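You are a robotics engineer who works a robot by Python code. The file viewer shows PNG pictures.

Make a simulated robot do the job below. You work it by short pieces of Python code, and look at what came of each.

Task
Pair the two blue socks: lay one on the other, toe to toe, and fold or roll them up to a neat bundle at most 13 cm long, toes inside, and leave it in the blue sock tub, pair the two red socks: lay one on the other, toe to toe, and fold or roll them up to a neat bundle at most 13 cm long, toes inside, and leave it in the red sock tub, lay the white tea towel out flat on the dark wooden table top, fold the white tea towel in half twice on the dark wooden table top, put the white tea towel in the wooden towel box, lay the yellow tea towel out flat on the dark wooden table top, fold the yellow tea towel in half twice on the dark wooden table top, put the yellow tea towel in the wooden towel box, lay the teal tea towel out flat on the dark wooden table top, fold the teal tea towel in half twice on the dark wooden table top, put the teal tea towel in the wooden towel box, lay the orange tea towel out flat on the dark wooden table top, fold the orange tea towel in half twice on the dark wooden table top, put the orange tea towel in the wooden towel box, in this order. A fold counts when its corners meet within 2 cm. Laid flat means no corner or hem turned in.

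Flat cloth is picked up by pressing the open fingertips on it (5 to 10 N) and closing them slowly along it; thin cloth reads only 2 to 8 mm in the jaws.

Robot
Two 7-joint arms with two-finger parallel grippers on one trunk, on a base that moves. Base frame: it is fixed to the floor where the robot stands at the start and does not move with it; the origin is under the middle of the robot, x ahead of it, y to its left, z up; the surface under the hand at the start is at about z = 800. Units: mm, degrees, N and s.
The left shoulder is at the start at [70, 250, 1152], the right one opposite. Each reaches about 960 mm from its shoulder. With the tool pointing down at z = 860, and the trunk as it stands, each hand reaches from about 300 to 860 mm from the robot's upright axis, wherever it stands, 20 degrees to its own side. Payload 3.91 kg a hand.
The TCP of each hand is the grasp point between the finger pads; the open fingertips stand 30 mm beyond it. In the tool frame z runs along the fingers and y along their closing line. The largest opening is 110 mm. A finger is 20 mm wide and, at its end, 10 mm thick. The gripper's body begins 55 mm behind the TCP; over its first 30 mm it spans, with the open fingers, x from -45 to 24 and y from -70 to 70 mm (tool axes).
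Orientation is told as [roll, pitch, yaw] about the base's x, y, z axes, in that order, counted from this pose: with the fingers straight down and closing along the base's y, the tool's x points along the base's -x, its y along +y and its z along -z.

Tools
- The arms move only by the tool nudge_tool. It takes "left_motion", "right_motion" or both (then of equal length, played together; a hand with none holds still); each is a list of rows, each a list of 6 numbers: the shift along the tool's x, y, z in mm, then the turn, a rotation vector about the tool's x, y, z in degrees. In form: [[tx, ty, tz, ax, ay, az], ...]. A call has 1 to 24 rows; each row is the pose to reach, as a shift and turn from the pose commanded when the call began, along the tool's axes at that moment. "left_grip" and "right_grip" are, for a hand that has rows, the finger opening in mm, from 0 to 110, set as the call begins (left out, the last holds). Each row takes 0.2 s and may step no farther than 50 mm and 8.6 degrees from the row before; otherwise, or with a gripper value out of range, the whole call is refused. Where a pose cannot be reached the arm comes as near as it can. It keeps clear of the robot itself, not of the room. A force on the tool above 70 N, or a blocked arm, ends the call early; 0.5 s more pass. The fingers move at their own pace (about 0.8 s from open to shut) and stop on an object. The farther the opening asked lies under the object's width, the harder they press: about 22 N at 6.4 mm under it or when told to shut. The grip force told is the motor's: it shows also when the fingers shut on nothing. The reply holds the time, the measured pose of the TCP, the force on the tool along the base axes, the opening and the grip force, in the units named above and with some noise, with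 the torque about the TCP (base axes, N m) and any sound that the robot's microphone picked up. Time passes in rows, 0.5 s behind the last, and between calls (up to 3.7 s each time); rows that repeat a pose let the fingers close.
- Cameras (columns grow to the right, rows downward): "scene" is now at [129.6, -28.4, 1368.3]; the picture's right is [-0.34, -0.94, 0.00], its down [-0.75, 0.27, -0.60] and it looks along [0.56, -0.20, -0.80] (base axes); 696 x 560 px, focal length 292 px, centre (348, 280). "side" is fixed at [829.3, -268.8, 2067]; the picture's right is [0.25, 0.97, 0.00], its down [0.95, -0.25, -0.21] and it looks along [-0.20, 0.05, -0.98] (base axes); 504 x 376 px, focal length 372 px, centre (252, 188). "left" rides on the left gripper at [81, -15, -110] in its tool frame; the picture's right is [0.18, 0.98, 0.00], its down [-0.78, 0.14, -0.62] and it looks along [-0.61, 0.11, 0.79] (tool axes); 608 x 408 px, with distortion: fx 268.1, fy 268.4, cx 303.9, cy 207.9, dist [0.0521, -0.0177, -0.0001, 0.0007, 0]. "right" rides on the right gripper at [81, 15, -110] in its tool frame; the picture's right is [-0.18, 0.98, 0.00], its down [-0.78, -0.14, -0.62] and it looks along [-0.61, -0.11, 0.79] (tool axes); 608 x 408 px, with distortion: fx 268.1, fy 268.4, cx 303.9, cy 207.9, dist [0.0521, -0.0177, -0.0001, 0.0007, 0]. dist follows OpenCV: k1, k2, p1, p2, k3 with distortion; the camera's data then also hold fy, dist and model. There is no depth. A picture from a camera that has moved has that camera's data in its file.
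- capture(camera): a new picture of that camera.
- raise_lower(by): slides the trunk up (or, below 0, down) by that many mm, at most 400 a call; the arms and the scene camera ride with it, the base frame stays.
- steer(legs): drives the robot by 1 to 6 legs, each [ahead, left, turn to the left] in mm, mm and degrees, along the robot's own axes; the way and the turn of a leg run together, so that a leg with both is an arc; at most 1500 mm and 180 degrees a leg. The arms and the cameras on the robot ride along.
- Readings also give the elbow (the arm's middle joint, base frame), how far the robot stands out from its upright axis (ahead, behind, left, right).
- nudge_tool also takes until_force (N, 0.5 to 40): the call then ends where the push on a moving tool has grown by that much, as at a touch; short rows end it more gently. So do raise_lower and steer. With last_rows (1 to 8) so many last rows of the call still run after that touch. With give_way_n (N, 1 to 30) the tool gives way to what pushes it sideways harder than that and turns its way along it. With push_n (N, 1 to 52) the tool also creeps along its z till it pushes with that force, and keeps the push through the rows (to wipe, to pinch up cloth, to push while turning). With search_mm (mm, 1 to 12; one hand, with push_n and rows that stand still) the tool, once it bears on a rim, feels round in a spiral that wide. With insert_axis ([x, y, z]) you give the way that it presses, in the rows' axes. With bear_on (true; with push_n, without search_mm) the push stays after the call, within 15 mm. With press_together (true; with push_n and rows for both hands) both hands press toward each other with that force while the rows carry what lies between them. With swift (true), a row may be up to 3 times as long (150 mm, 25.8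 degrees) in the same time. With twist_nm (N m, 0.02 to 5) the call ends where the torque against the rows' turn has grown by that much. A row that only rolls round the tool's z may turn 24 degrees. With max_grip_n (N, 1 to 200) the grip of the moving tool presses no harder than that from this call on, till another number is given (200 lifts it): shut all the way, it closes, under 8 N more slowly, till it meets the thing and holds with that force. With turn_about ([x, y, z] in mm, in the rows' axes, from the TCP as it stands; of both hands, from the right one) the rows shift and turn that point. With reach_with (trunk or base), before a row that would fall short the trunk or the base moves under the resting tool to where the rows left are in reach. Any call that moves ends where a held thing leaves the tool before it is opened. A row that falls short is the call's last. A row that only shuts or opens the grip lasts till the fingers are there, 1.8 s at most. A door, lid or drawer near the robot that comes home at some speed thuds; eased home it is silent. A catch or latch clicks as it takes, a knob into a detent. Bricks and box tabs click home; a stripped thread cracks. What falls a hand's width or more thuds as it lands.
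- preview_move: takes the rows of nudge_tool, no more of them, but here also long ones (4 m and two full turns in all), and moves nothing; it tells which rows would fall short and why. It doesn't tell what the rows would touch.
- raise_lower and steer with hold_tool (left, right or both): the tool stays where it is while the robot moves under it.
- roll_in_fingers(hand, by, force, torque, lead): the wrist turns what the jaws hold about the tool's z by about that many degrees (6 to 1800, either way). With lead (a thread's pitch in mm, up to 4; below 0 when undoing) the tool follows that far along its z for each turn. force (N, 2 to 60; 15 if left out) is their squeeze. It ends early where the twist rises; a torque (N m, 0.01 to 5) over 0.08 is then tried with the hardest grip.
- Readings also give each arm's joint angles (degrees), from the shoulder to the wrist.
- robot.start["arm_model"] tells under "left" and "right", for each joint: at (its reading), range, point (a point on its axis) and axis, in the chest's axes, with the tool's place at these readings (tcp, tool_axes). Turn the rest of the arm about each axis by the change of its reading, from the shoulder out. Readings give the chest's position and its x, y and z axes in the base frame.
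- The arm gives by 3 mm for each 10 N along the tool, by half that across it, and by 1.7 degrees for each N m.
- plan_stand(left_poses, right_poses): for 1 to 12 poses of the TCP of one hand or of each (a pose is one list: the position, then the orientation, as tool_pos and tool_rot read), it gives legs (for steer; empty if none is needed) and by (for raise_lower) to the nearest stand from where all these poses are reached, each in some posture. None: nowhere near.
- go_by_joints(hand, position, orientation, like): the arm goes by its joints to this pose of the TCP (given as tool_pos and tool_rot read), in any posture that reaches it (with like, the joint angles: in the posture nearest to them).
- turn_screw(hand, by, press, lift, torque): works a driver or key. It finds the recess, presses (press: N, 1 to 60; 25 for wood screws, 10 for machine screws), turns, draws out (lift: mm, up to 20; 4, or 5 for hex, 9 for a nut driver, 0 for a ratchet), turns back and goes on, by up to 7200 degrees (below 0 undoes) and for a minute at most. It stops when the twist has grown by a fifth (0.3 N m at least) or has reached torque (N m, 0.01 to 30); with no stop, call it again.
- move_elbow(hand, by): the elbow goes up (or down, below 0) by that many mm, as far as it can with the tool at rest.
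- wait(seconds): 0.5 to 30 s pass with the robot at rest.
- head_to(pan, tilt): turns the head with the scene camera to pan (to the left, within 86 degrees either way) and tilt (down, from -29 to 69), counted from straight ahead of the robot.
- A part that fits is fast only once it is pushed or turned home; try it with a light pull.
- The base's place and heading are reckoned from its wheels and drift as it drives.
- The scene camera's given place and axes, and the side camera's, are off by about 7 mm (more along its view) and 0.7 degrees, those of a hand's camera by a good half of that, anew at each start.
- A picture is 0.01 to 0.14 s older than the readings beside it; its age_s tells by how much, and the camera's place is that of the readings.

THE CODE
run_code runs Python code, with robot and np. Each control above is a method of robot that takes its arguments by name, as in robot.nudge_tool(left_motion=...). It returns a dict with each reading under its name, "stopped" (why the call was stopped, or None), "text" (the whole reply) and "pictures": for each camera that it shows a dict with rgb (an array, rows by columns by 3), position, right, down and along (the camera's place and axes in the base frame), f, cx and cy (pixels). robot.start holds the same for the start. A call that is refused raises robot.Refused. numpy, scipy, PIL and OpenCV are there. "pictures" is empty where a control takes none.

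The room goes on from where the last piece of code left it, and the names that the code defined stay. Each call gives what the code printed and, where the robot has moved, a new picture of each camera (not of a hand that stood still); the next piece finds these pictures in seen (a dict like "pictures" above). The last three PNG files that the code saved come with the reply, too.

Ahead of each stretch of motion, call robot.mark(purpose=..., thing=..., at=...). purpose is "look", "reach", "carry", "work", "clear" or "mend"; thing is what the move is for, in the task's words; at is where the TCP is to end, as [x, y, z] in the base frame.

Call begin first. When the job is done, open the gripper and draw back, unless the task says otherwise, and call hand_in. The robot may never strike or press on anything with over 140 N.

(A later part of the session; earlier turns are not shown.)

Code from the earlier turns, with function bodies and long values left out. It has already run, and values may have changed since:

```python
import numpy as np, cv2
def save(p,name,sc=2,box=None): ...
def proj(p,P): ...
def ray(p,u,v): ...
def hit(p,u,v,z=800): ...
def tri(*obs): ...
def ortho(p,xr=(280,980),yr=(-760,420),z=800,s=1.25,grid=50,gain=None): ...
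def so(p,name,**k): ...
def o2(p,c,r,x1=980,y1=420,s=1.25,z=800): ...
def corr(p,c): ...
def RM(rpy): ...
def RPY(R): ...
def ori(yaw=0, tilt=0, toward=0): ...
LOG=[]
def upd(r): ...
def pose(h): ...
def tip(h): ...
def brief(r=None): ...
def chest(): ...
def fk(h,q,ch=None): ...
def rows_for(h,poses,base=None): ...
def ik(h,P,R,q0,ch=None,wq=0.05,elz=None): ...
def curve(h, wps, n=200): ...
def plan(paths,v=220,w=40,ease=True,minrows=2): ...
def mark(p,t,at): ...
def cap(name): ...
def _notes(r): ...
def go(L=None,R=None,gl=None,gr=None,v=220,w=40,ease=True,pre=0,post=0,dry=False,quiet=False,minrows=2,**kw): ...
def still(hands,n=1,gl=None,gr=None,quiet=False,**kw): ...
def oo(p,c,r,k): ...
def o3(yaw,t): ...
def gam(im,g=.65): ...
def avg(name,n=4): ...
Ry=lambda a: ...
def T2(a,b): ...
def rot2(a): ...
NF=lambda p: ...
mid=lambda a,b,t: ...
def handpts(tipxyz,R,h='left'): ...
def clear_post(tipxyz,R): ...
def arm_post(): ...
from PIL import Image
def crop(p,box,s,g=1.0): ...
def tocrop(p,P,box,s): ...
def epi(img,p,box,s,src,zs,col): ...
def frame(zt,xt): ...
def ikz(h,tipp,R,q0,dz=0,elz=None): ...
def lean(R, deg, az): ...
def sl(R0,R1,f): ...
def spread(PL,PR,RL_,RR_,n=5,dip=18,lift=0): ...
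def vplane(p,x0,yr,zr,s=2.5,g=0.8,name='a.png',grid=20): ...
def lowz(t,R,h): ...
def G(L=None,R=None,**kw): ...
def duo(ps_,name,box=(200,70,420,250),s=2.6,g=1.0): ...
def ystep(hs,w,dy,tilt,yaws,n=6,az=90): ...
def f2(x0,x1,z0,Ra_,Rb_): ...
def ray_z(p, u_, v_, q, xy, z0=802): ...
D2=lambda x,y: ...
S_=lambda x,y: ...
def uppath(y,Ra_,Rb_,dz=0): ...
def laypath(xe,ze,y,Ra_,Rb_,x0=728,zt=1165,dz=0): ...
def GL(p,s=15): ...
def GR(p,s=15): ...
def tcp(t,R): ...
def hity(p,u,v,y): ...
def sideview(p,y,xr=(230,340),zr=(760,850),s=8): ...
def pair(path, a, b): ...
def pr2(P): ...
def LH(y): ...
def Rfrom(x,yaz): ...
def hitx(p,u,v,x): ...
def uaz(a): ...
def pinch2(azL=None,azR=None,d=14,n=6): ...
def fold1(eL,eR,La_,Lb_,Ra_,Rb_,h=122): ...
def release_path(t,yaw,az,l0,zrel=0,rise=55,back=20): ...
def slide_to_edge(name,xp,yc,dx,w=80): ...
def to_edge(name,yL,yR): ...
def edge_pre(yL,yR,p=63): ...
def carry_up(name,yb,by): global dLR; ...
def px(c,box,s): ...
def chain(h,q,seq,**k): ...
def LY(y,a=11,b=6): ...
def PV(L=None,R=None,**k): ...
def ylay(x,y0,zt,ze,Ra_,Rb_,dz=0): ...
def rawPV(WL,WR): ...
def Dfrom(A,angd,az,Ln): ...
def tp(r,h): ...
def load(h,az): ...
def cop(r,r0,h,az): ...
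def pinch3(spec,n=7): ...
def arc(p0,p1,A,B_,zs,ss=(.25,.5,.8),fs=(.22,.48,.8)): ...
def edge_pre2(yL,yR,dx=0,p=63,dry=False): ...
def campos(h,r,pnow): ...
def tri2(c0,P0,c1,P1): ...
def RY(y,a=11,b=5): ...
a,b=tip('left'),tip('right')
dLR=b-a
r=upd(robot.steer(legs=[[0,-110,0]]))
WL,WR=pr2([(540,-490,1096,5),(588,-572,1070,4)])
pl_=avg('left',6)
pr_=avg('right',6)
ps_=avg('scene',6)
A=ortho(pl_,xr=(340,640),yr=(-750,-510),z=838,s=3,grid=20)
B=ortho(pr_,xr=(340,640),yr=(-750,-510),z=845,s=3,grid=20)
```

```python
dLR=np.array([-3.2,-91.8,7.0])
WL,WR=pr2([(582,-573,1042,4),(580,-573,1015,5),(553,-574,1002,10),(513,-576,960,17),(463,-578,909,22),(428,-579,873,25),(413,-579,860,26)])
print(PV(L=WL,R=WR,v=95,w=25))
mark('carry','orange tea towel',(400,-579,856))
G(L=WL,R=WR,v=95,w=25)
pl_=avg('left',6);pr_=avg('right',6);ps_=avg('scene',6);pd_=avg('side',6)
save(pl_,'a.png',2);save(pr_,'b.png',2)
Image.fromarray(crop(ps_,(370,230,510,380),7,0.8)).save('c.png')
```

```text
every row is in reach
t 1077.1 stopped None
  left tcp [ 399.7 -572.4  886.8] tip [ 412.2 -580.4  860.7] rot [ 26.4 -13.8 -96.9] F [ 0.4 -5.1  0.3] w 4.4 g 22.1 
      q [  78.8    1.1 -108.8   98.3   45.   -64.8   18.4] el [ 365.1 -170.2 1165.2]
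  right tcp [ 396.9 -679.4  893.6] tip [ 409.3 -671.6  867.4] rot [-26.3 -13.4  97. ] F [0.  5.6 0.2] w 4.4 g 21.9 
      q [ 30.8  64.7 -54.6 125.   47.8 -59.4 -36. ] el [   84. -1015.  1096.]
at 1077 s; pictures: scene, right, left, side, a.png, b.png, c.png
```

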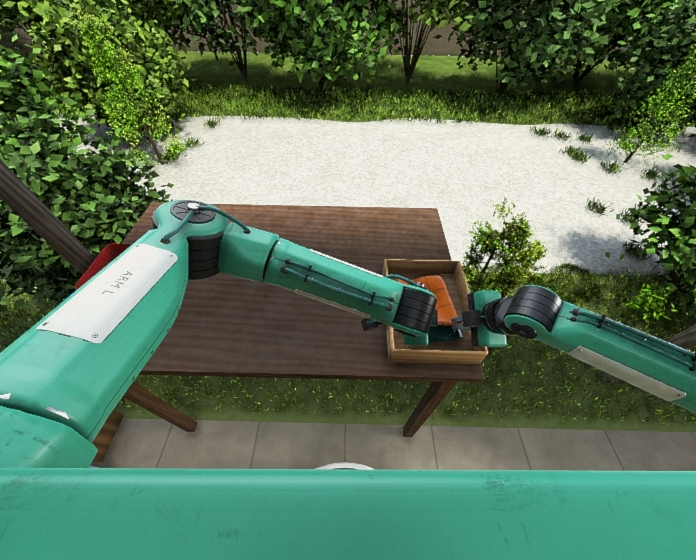

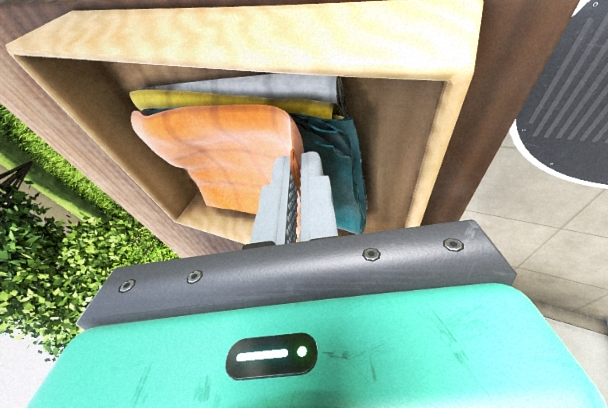

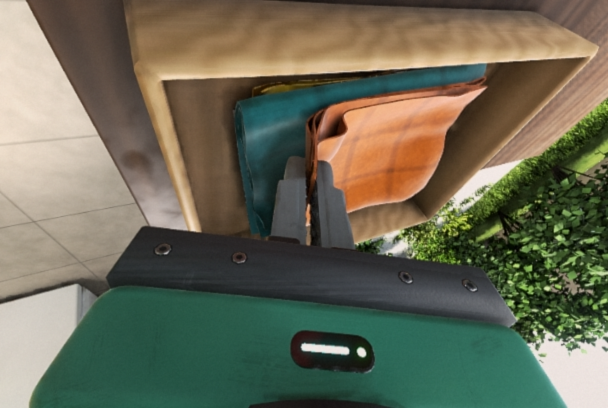

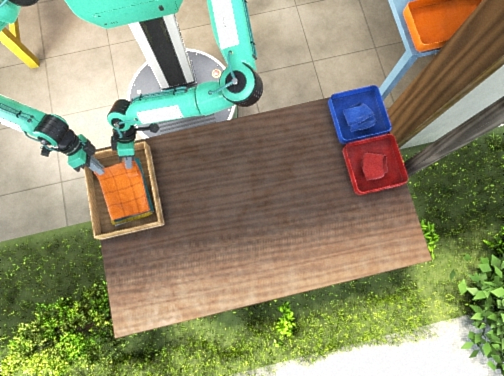

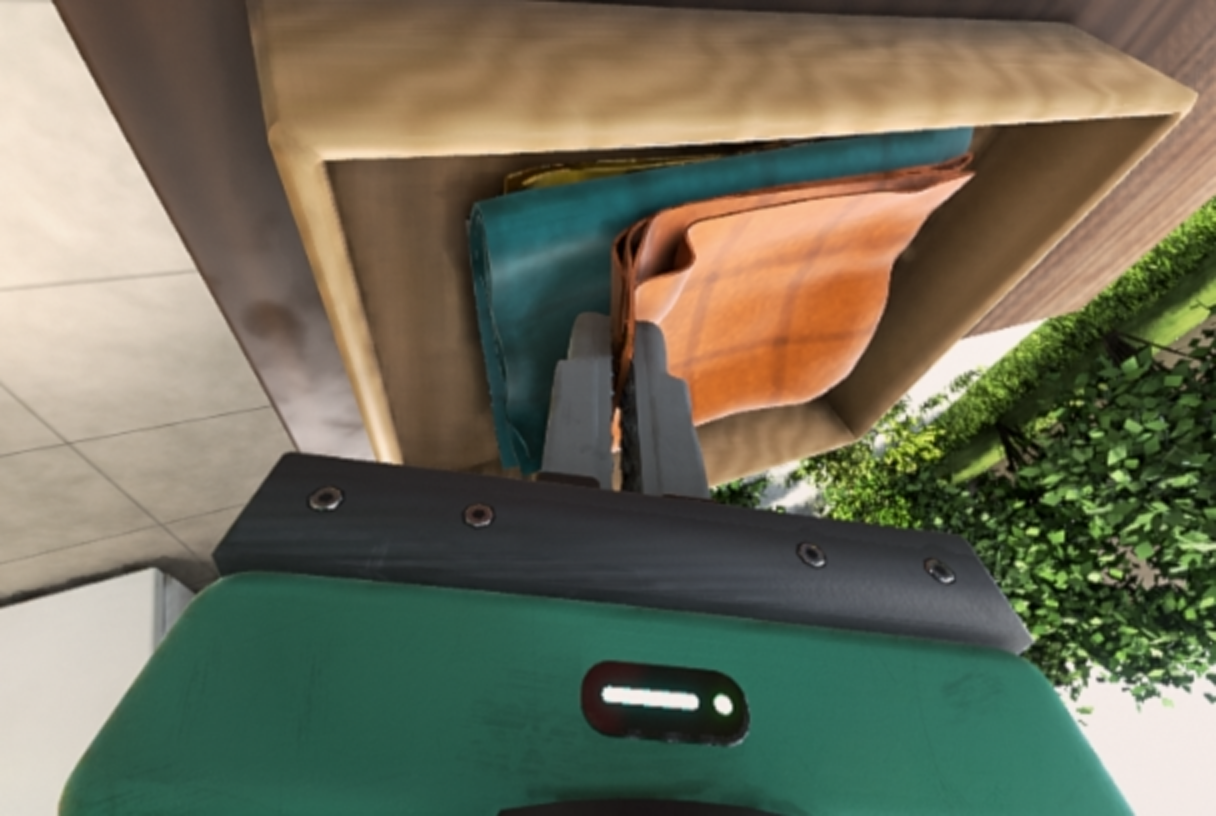

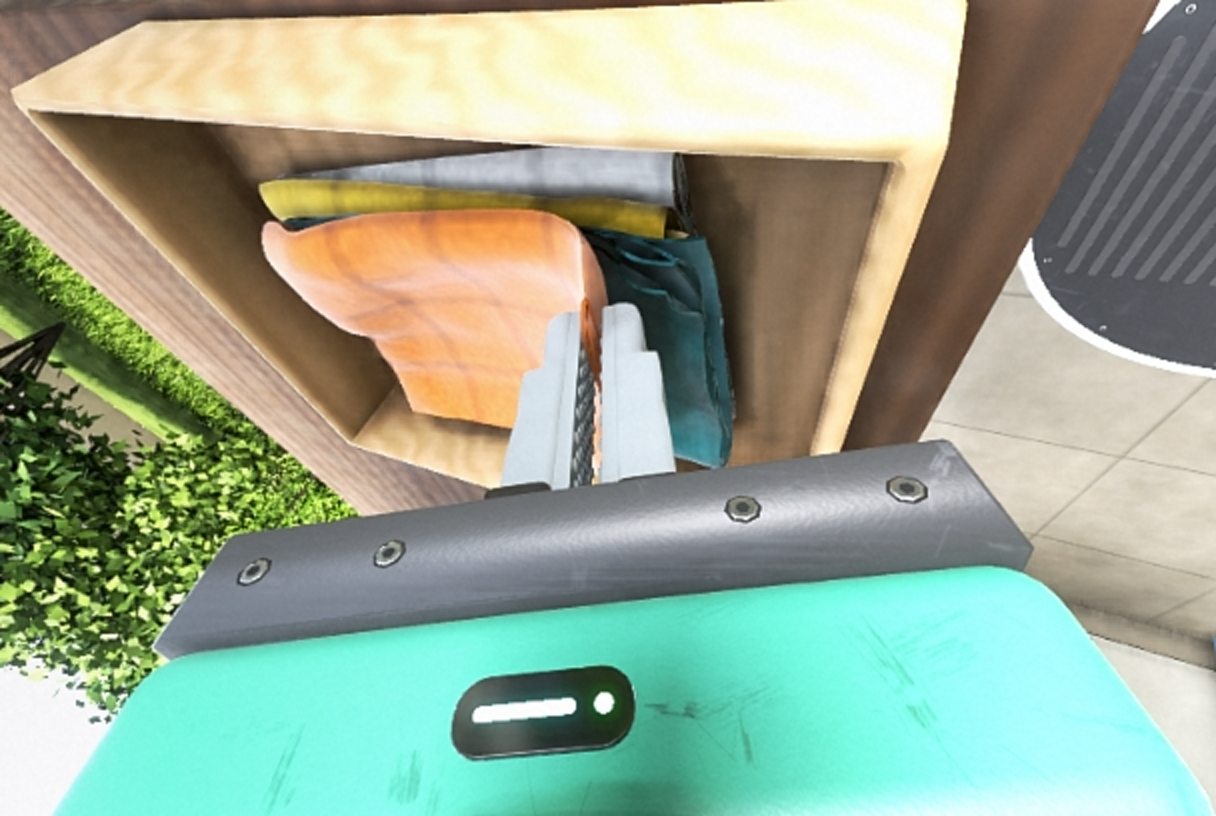

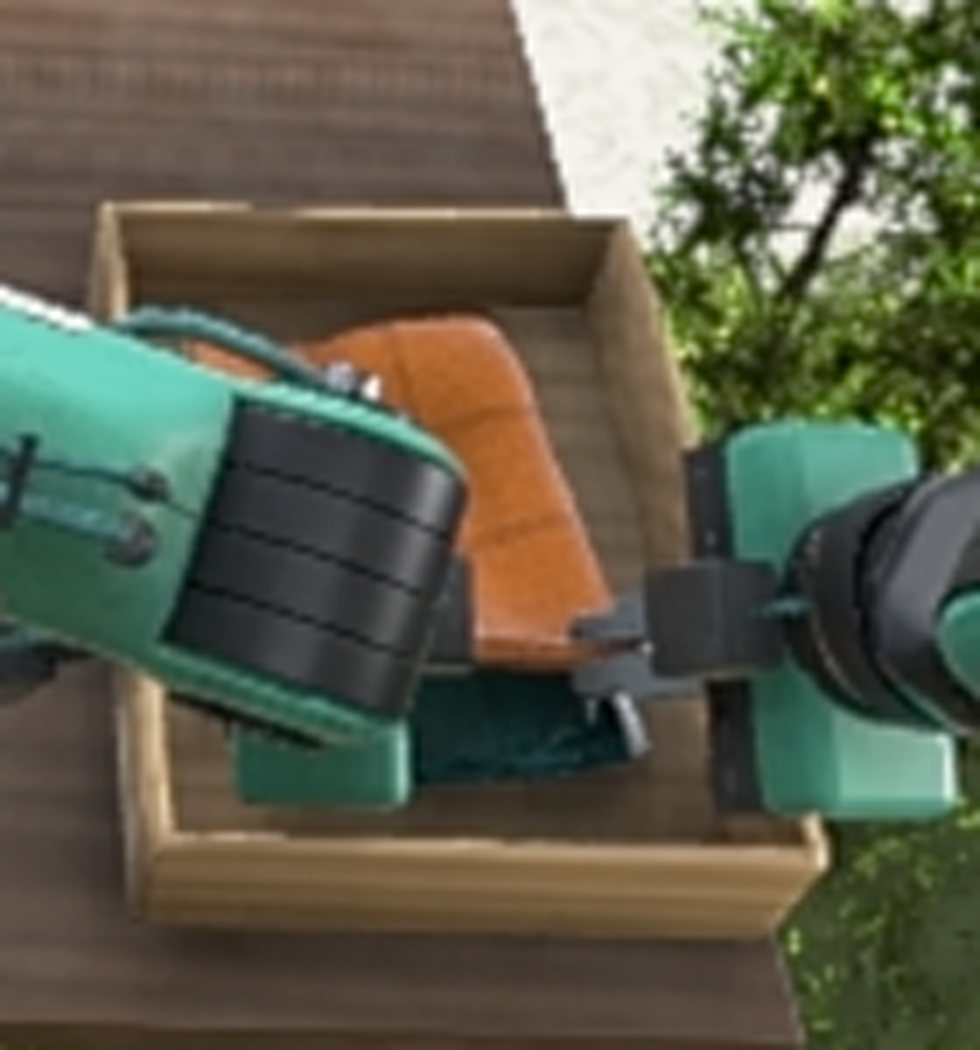

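```python
pr_=avg('right',14);pl_=avg('left',10)
Image.fromarray(crop(pr_,(280,70,385,190),10,0.6)).save('a.png')
Image.fromarray(crop(pl_,(220,60,380,245),6,0.7)).save('b.png')
```

```text
at 1077 s; pictures: a.png, b.png
```

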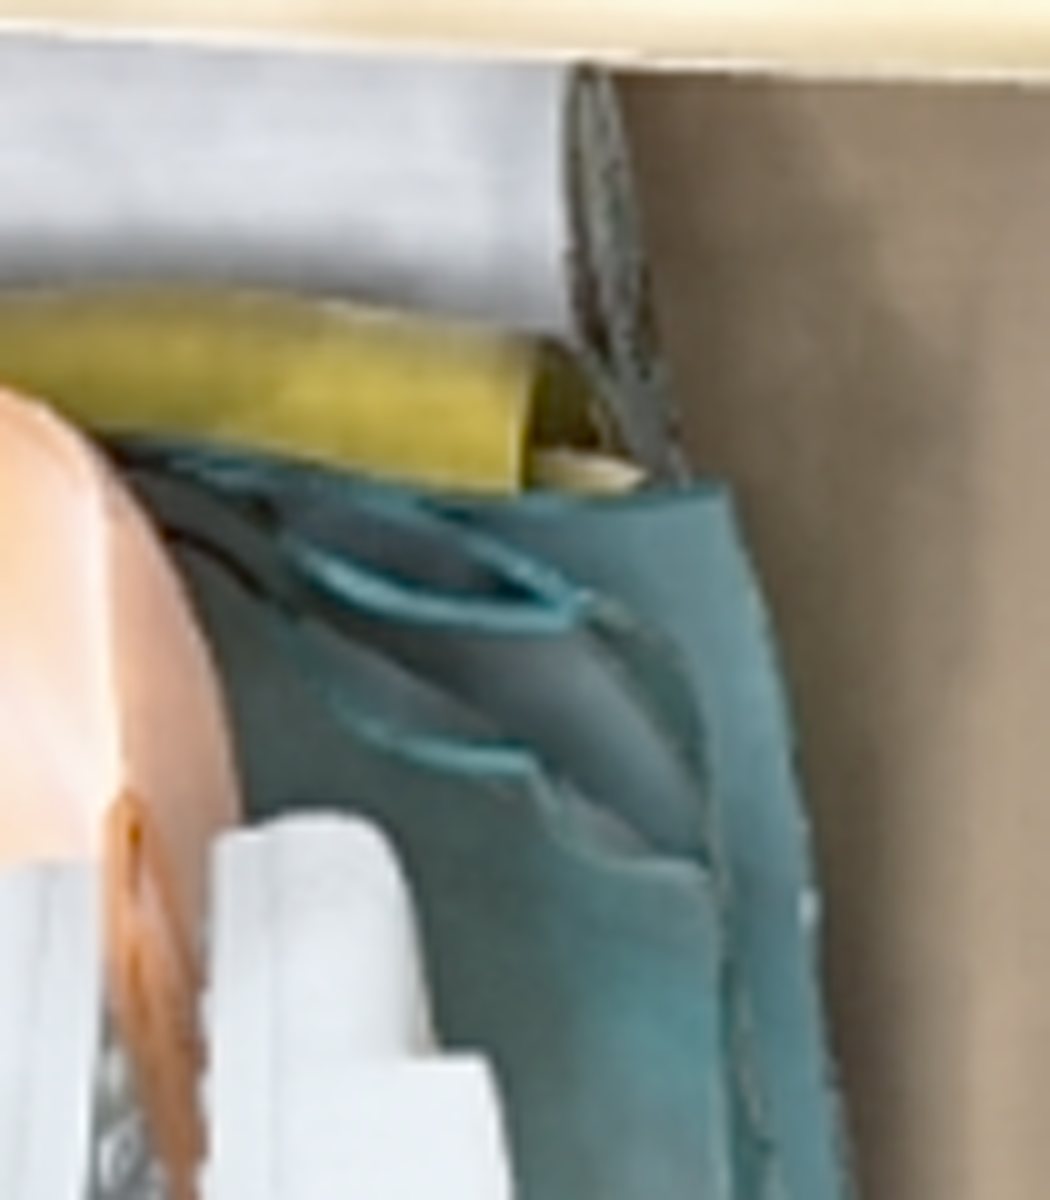

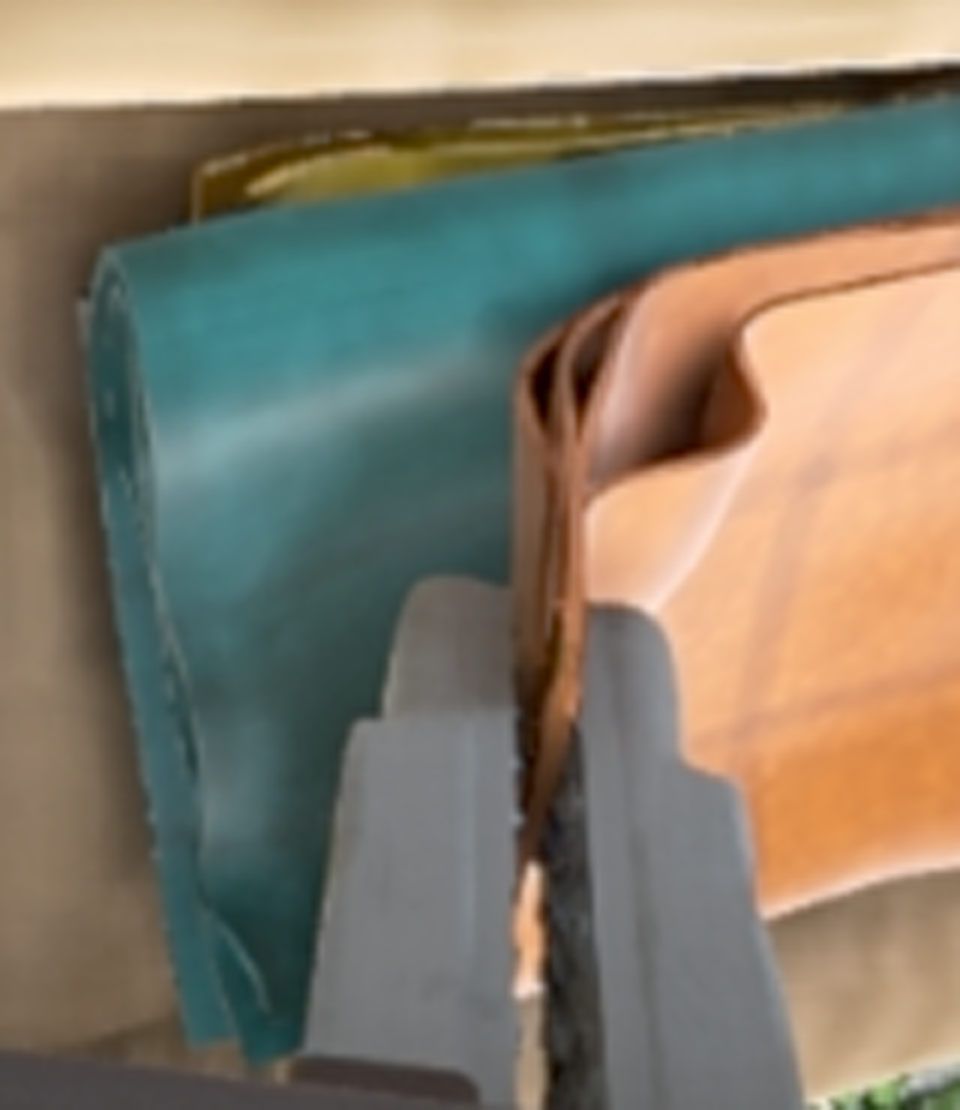

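```python
for n_,a_,b_ in (('lowest',(253.3,234.2),(352.5,118.5)),('mid',(262.5,236.7),(338.5,130)),('top',(264.7,228.3),(333,146.5))):
    print(n_,tri((pl_,*a_),(pr_,*b_)))
WL,WR=pr2([(405,-579,859,20),(390,-579,859,11),(383,-579,873,4),(388,-579,925,2)])
print(PV(L=WL,R=WR,v=70,w=20))
mark('clear','orange tea towel',(388,-579,925))
G(L=WL,R=WR,gl=44,gr=44,v=70,w=20,pre=1)
pl_=avg('left',10);pr_=avg('right',10);ps_=avg('scene',6);pd_=avg('side',6)
save(pl_,'a.png',2);save(pr_,'b.png',2)
Image.fromarray(crop(ps_,(370,230,510,380),7,0.8)).save('c.png')
```

```text
lowest (array([ 386.5, -682.5,  834.9]), [0.3839607395423158, 0.38396073954242216])
mid (array([ 392.9, -679. ,  841.9]), [0.27285000990416286, 0.2728500099040603])
top (array([ 395.8, -666.2,  841.8]), [1.6569246268619227, 1.656924626861778])
every row is in reach
t 1081.8 stopped None
  left tcp [ 387.4 -568.2  953.7] tip [ 388.6 -575.8  924.7] rot [  2.4 -14.6 -90.4] F [0.1 0.1 0.7] w 43.4 g 0.1 
      q [ 82.3   3.8 -97.9  95.3  78.2 -67.9   2.9] el [ 370.2 -152.2 1191. ]
  right tcp [ 383.4 -678.5  961.1] tip [ 384.6 -670.7  932.2] rot [ -2.5 -15.1  90.5] F [ 0.2  0.7 -0.8] w 43.4 g 0.1 
      q [ 43.8  61.6 -51.7 121.4  77.9 -83.4 -38.3] el [  129.  -1004.1  1109.1]
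at 1082 s; pictures: scene, right, left, side, a.png, b.png, c.png
```

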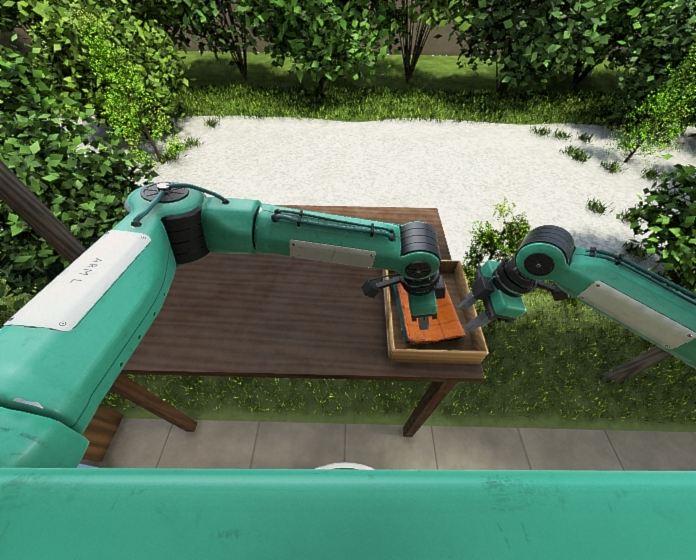

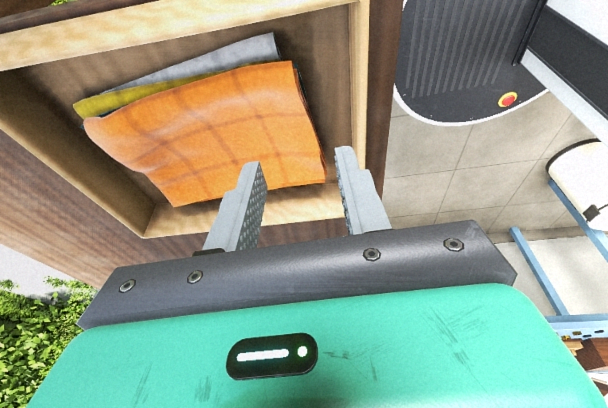

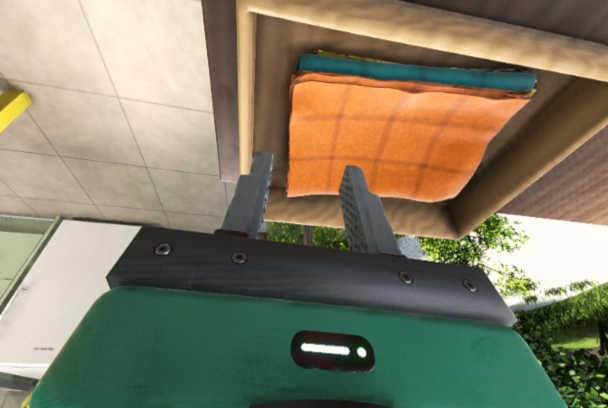

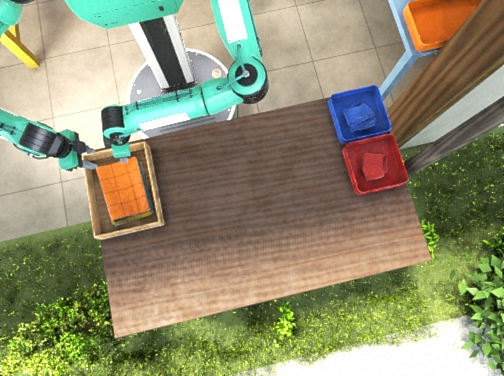

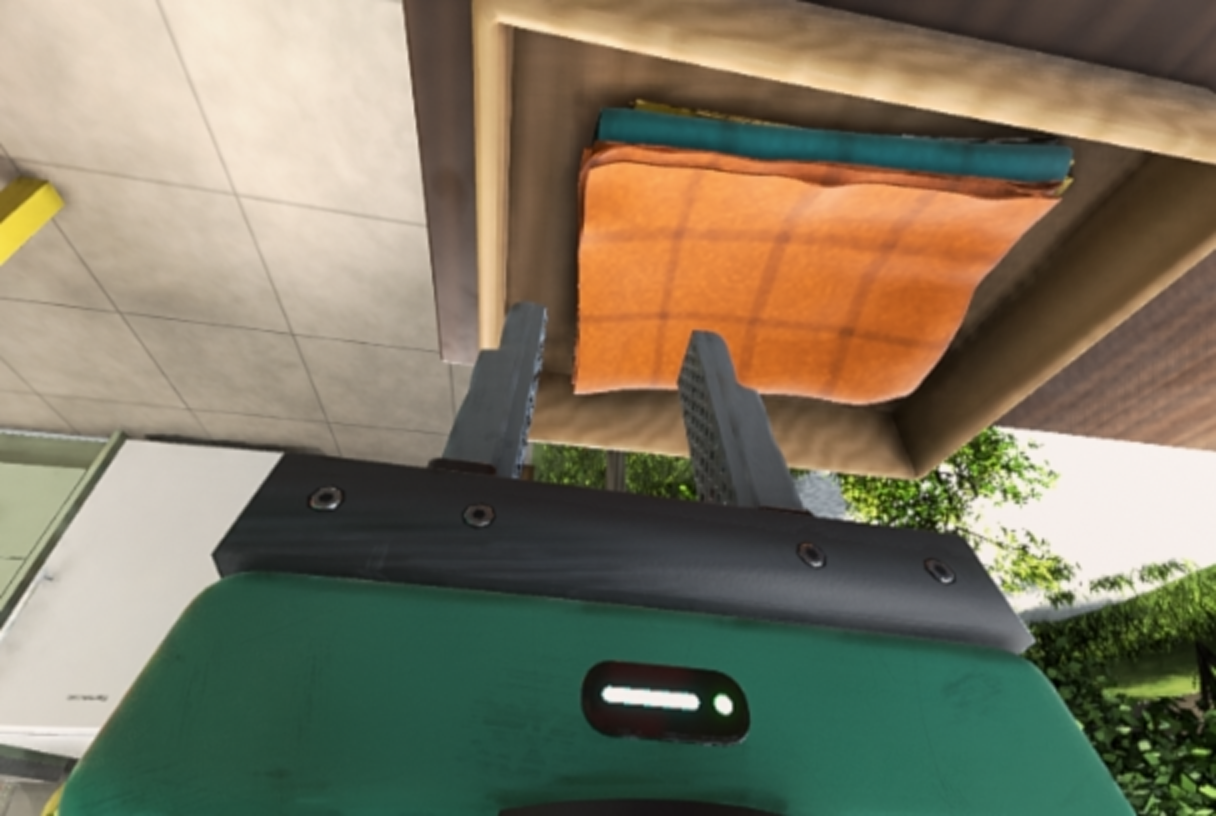

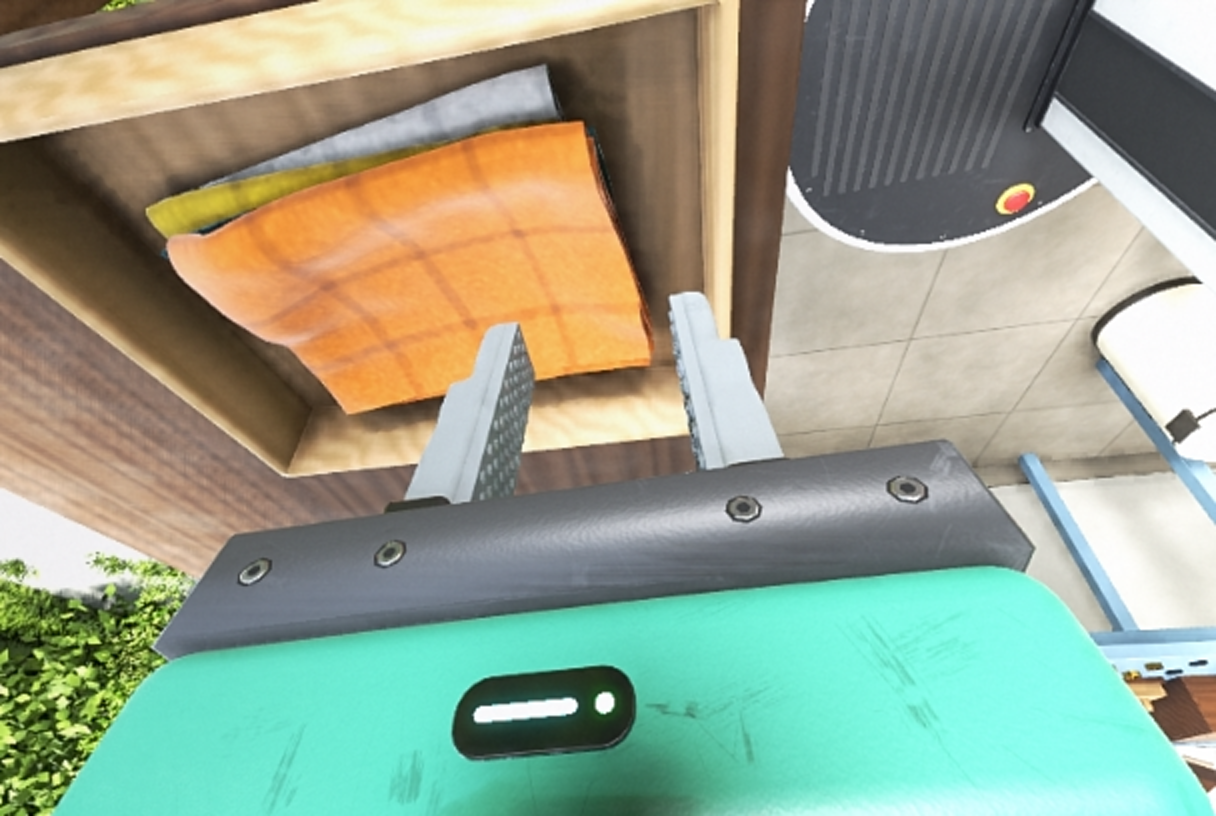

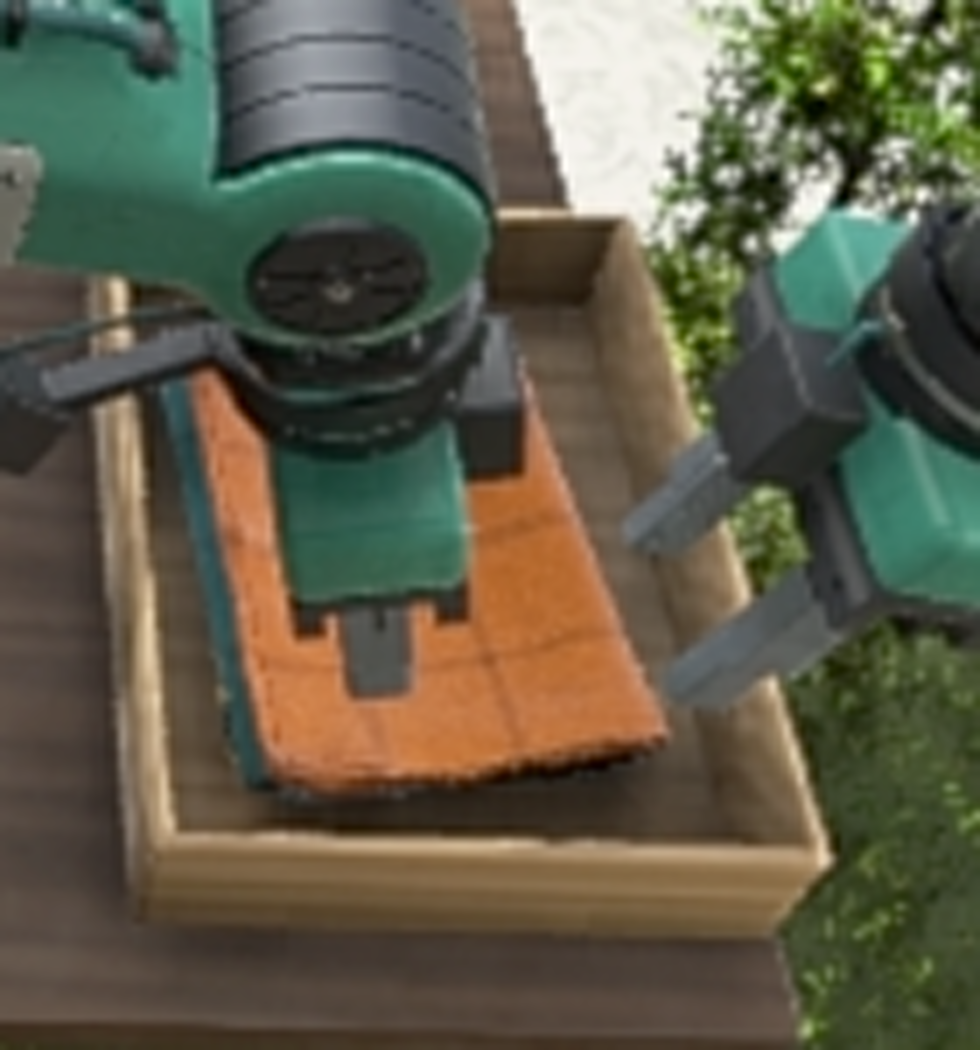

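```python
pl_=avg('left',16);pr_=avg('right',16)
A=crop(pl_,(280,45,335,105),15,0.8);B=crop(pr_,(300,145,345,205),15,0.9)
Image.fromarray(np.hstack([A,B])).save('a.png')
A=crop(pl_,(490,65,545,125),15,0.8);B=crop(pr_,(270,40,325,100),15,0.6)
Image.fromarray(np.hstack([A,B])).save('b.png')
print('near right',tri((pl_,287.5,196.5),(pr_,291.5,61)))
print('near left top',tri((pl_,295,83),(pr_,324.5,182)))
print('far left top',tri((pl_,530,99),(pr_,174,207)))
print('far right top',tri((pl_,452,199),(pr_,85,122)))
print('rim far-right',tri((pl_,458,238),(pr_,0,72)),'rim far-left',hit(pr_,144,237,864))
```

```text
near right (array([ 386.3, -690.1,  849.1]), [0.44563657867739687, 0.4456365786773408])
near left top (array([ 376.6, -560.4,  849. ]), [0.06567136961170064, 0.06567136961171692])
far left top (array([ 560.2, -546.3,  846.5]), [2.1888106538859464, 2.188810653885889])
far right top (array([ 572.3, -667. ,  844.7]), [1.0640730429929222, 1.0640730429928236])
rim far-right (array([ 598. , -715.4,  857.2]), [10.777925802976485, 10.77792580297653]) rim far-left [ 618.8 -512.2  864. ]
at 1082 s; pictures: a.png, b.png
```

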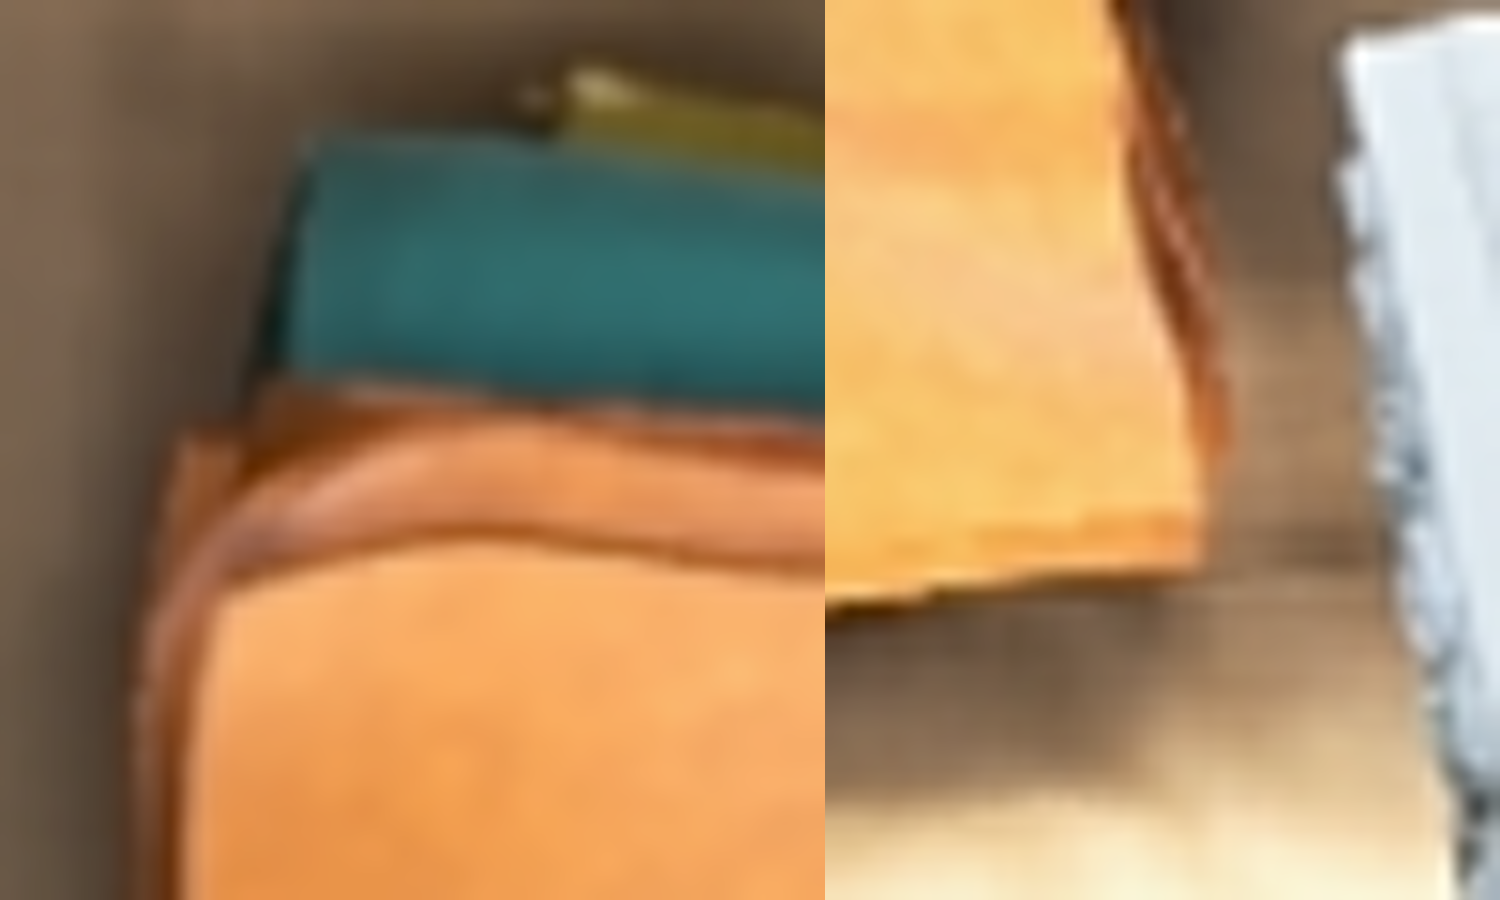

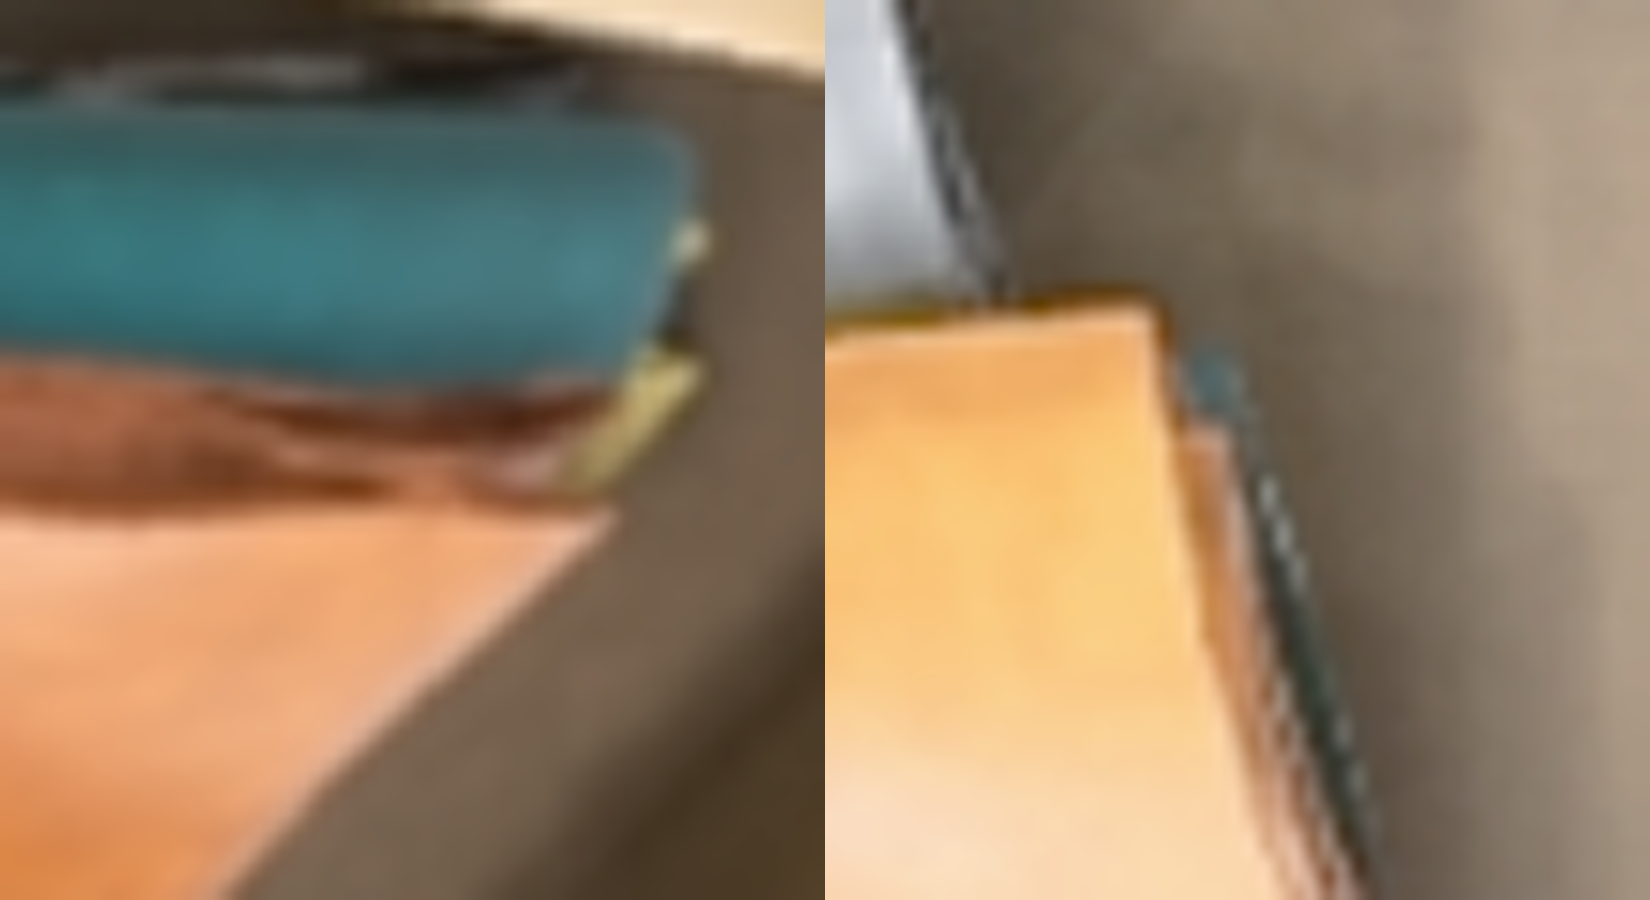

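```python
n_=len(LOG);print(n_,[(i,list(LOG[i]['pictures'].keys()) if LOG[i].get('pictures') else None) for i in (403,404,405,n_-4,n_-3,n_-2,n_-1)])
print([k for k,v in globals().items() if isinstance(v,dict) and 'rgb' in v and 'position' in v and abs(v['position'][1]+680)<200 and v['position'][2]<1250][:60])
for k,v in list(globals().items()):
    if isinstance(v,dict) and 'rgb' in v and 'position' in v and v['position'][1]<-440 and v['position'][2]<1250: print(k,np.round(v['position']),np.round(proj(v,np.array([390.,-678,840])),0))
```

```text
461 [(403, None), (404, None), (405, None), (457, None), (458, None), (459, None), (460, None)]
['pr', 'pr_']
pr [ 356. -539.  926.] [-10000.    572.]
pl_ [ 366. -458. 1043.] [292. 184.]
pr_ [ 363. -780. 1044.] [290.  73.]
at 1082 s; pictures: none, as the robot has not moved
```

```python
WL=[((368,-530,965),GL(2)),((300,-300,1010),GL(2))]
WR=[((366,-672,972),GR(2)),((290,-640,1015),GR(2))]
print(PV(L=WL,R=WR,v=200,w=40))
mark('clear','orange tea towel',(300,-300,1010))
G(L=WL,R=WR,gl=80,gr=80,v=200,w=40)
ps_=avg('scene',10);pd_=avg('side',10);pr_=avg('right',6)
A=crop(pd_,(70,130,180,250),7,0.9);B=crop(pd_,(315,78,425,198),7,0.8)
Image.fromarray(np.hstack([A,B])).save('a.png')
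A=crop(ps_,(15,230,185,375),5,0.75);B=crop(ps_,(360,230,530,375),5,0.8)
Image.fromarray(np.hstack([A,B])).save('b.png')
so(pd_,'c.png',xr=(280,720),yr=(0,420),z=815,s=2.2,grid=50,gain=0.8)
```

```text
every row is in reach
t 1084.1 stopped None
  left tcp [ 298.5 -292.1 1038.5] tip [ 299.5 -299.9 1009.5] rot [  1.9 -15.  -90.2] F [0.1 0.2 0.8] w 79.6 g 0.1 
      q [ 89.   48.3 -94.  136.1  84.7 -72.   -2.2] el [ 252.   126.  1243.1]
  right tcp [ 289.7 -647.  1043.9] tip [ 290.6 -639.4 1014.9] rot [ -1.8 -14.6  90.4] F [ 0.2  0.2 -0.9] w 79.6 g 0.0 
      q [ 48.8  65.5 -47.9 139.4  86.  -90.  -22.5] el [  122.9 -1018.1  1141.1]
at 1084 s; pictures: scene, right, left, side, a.png, b.png, c.png
```

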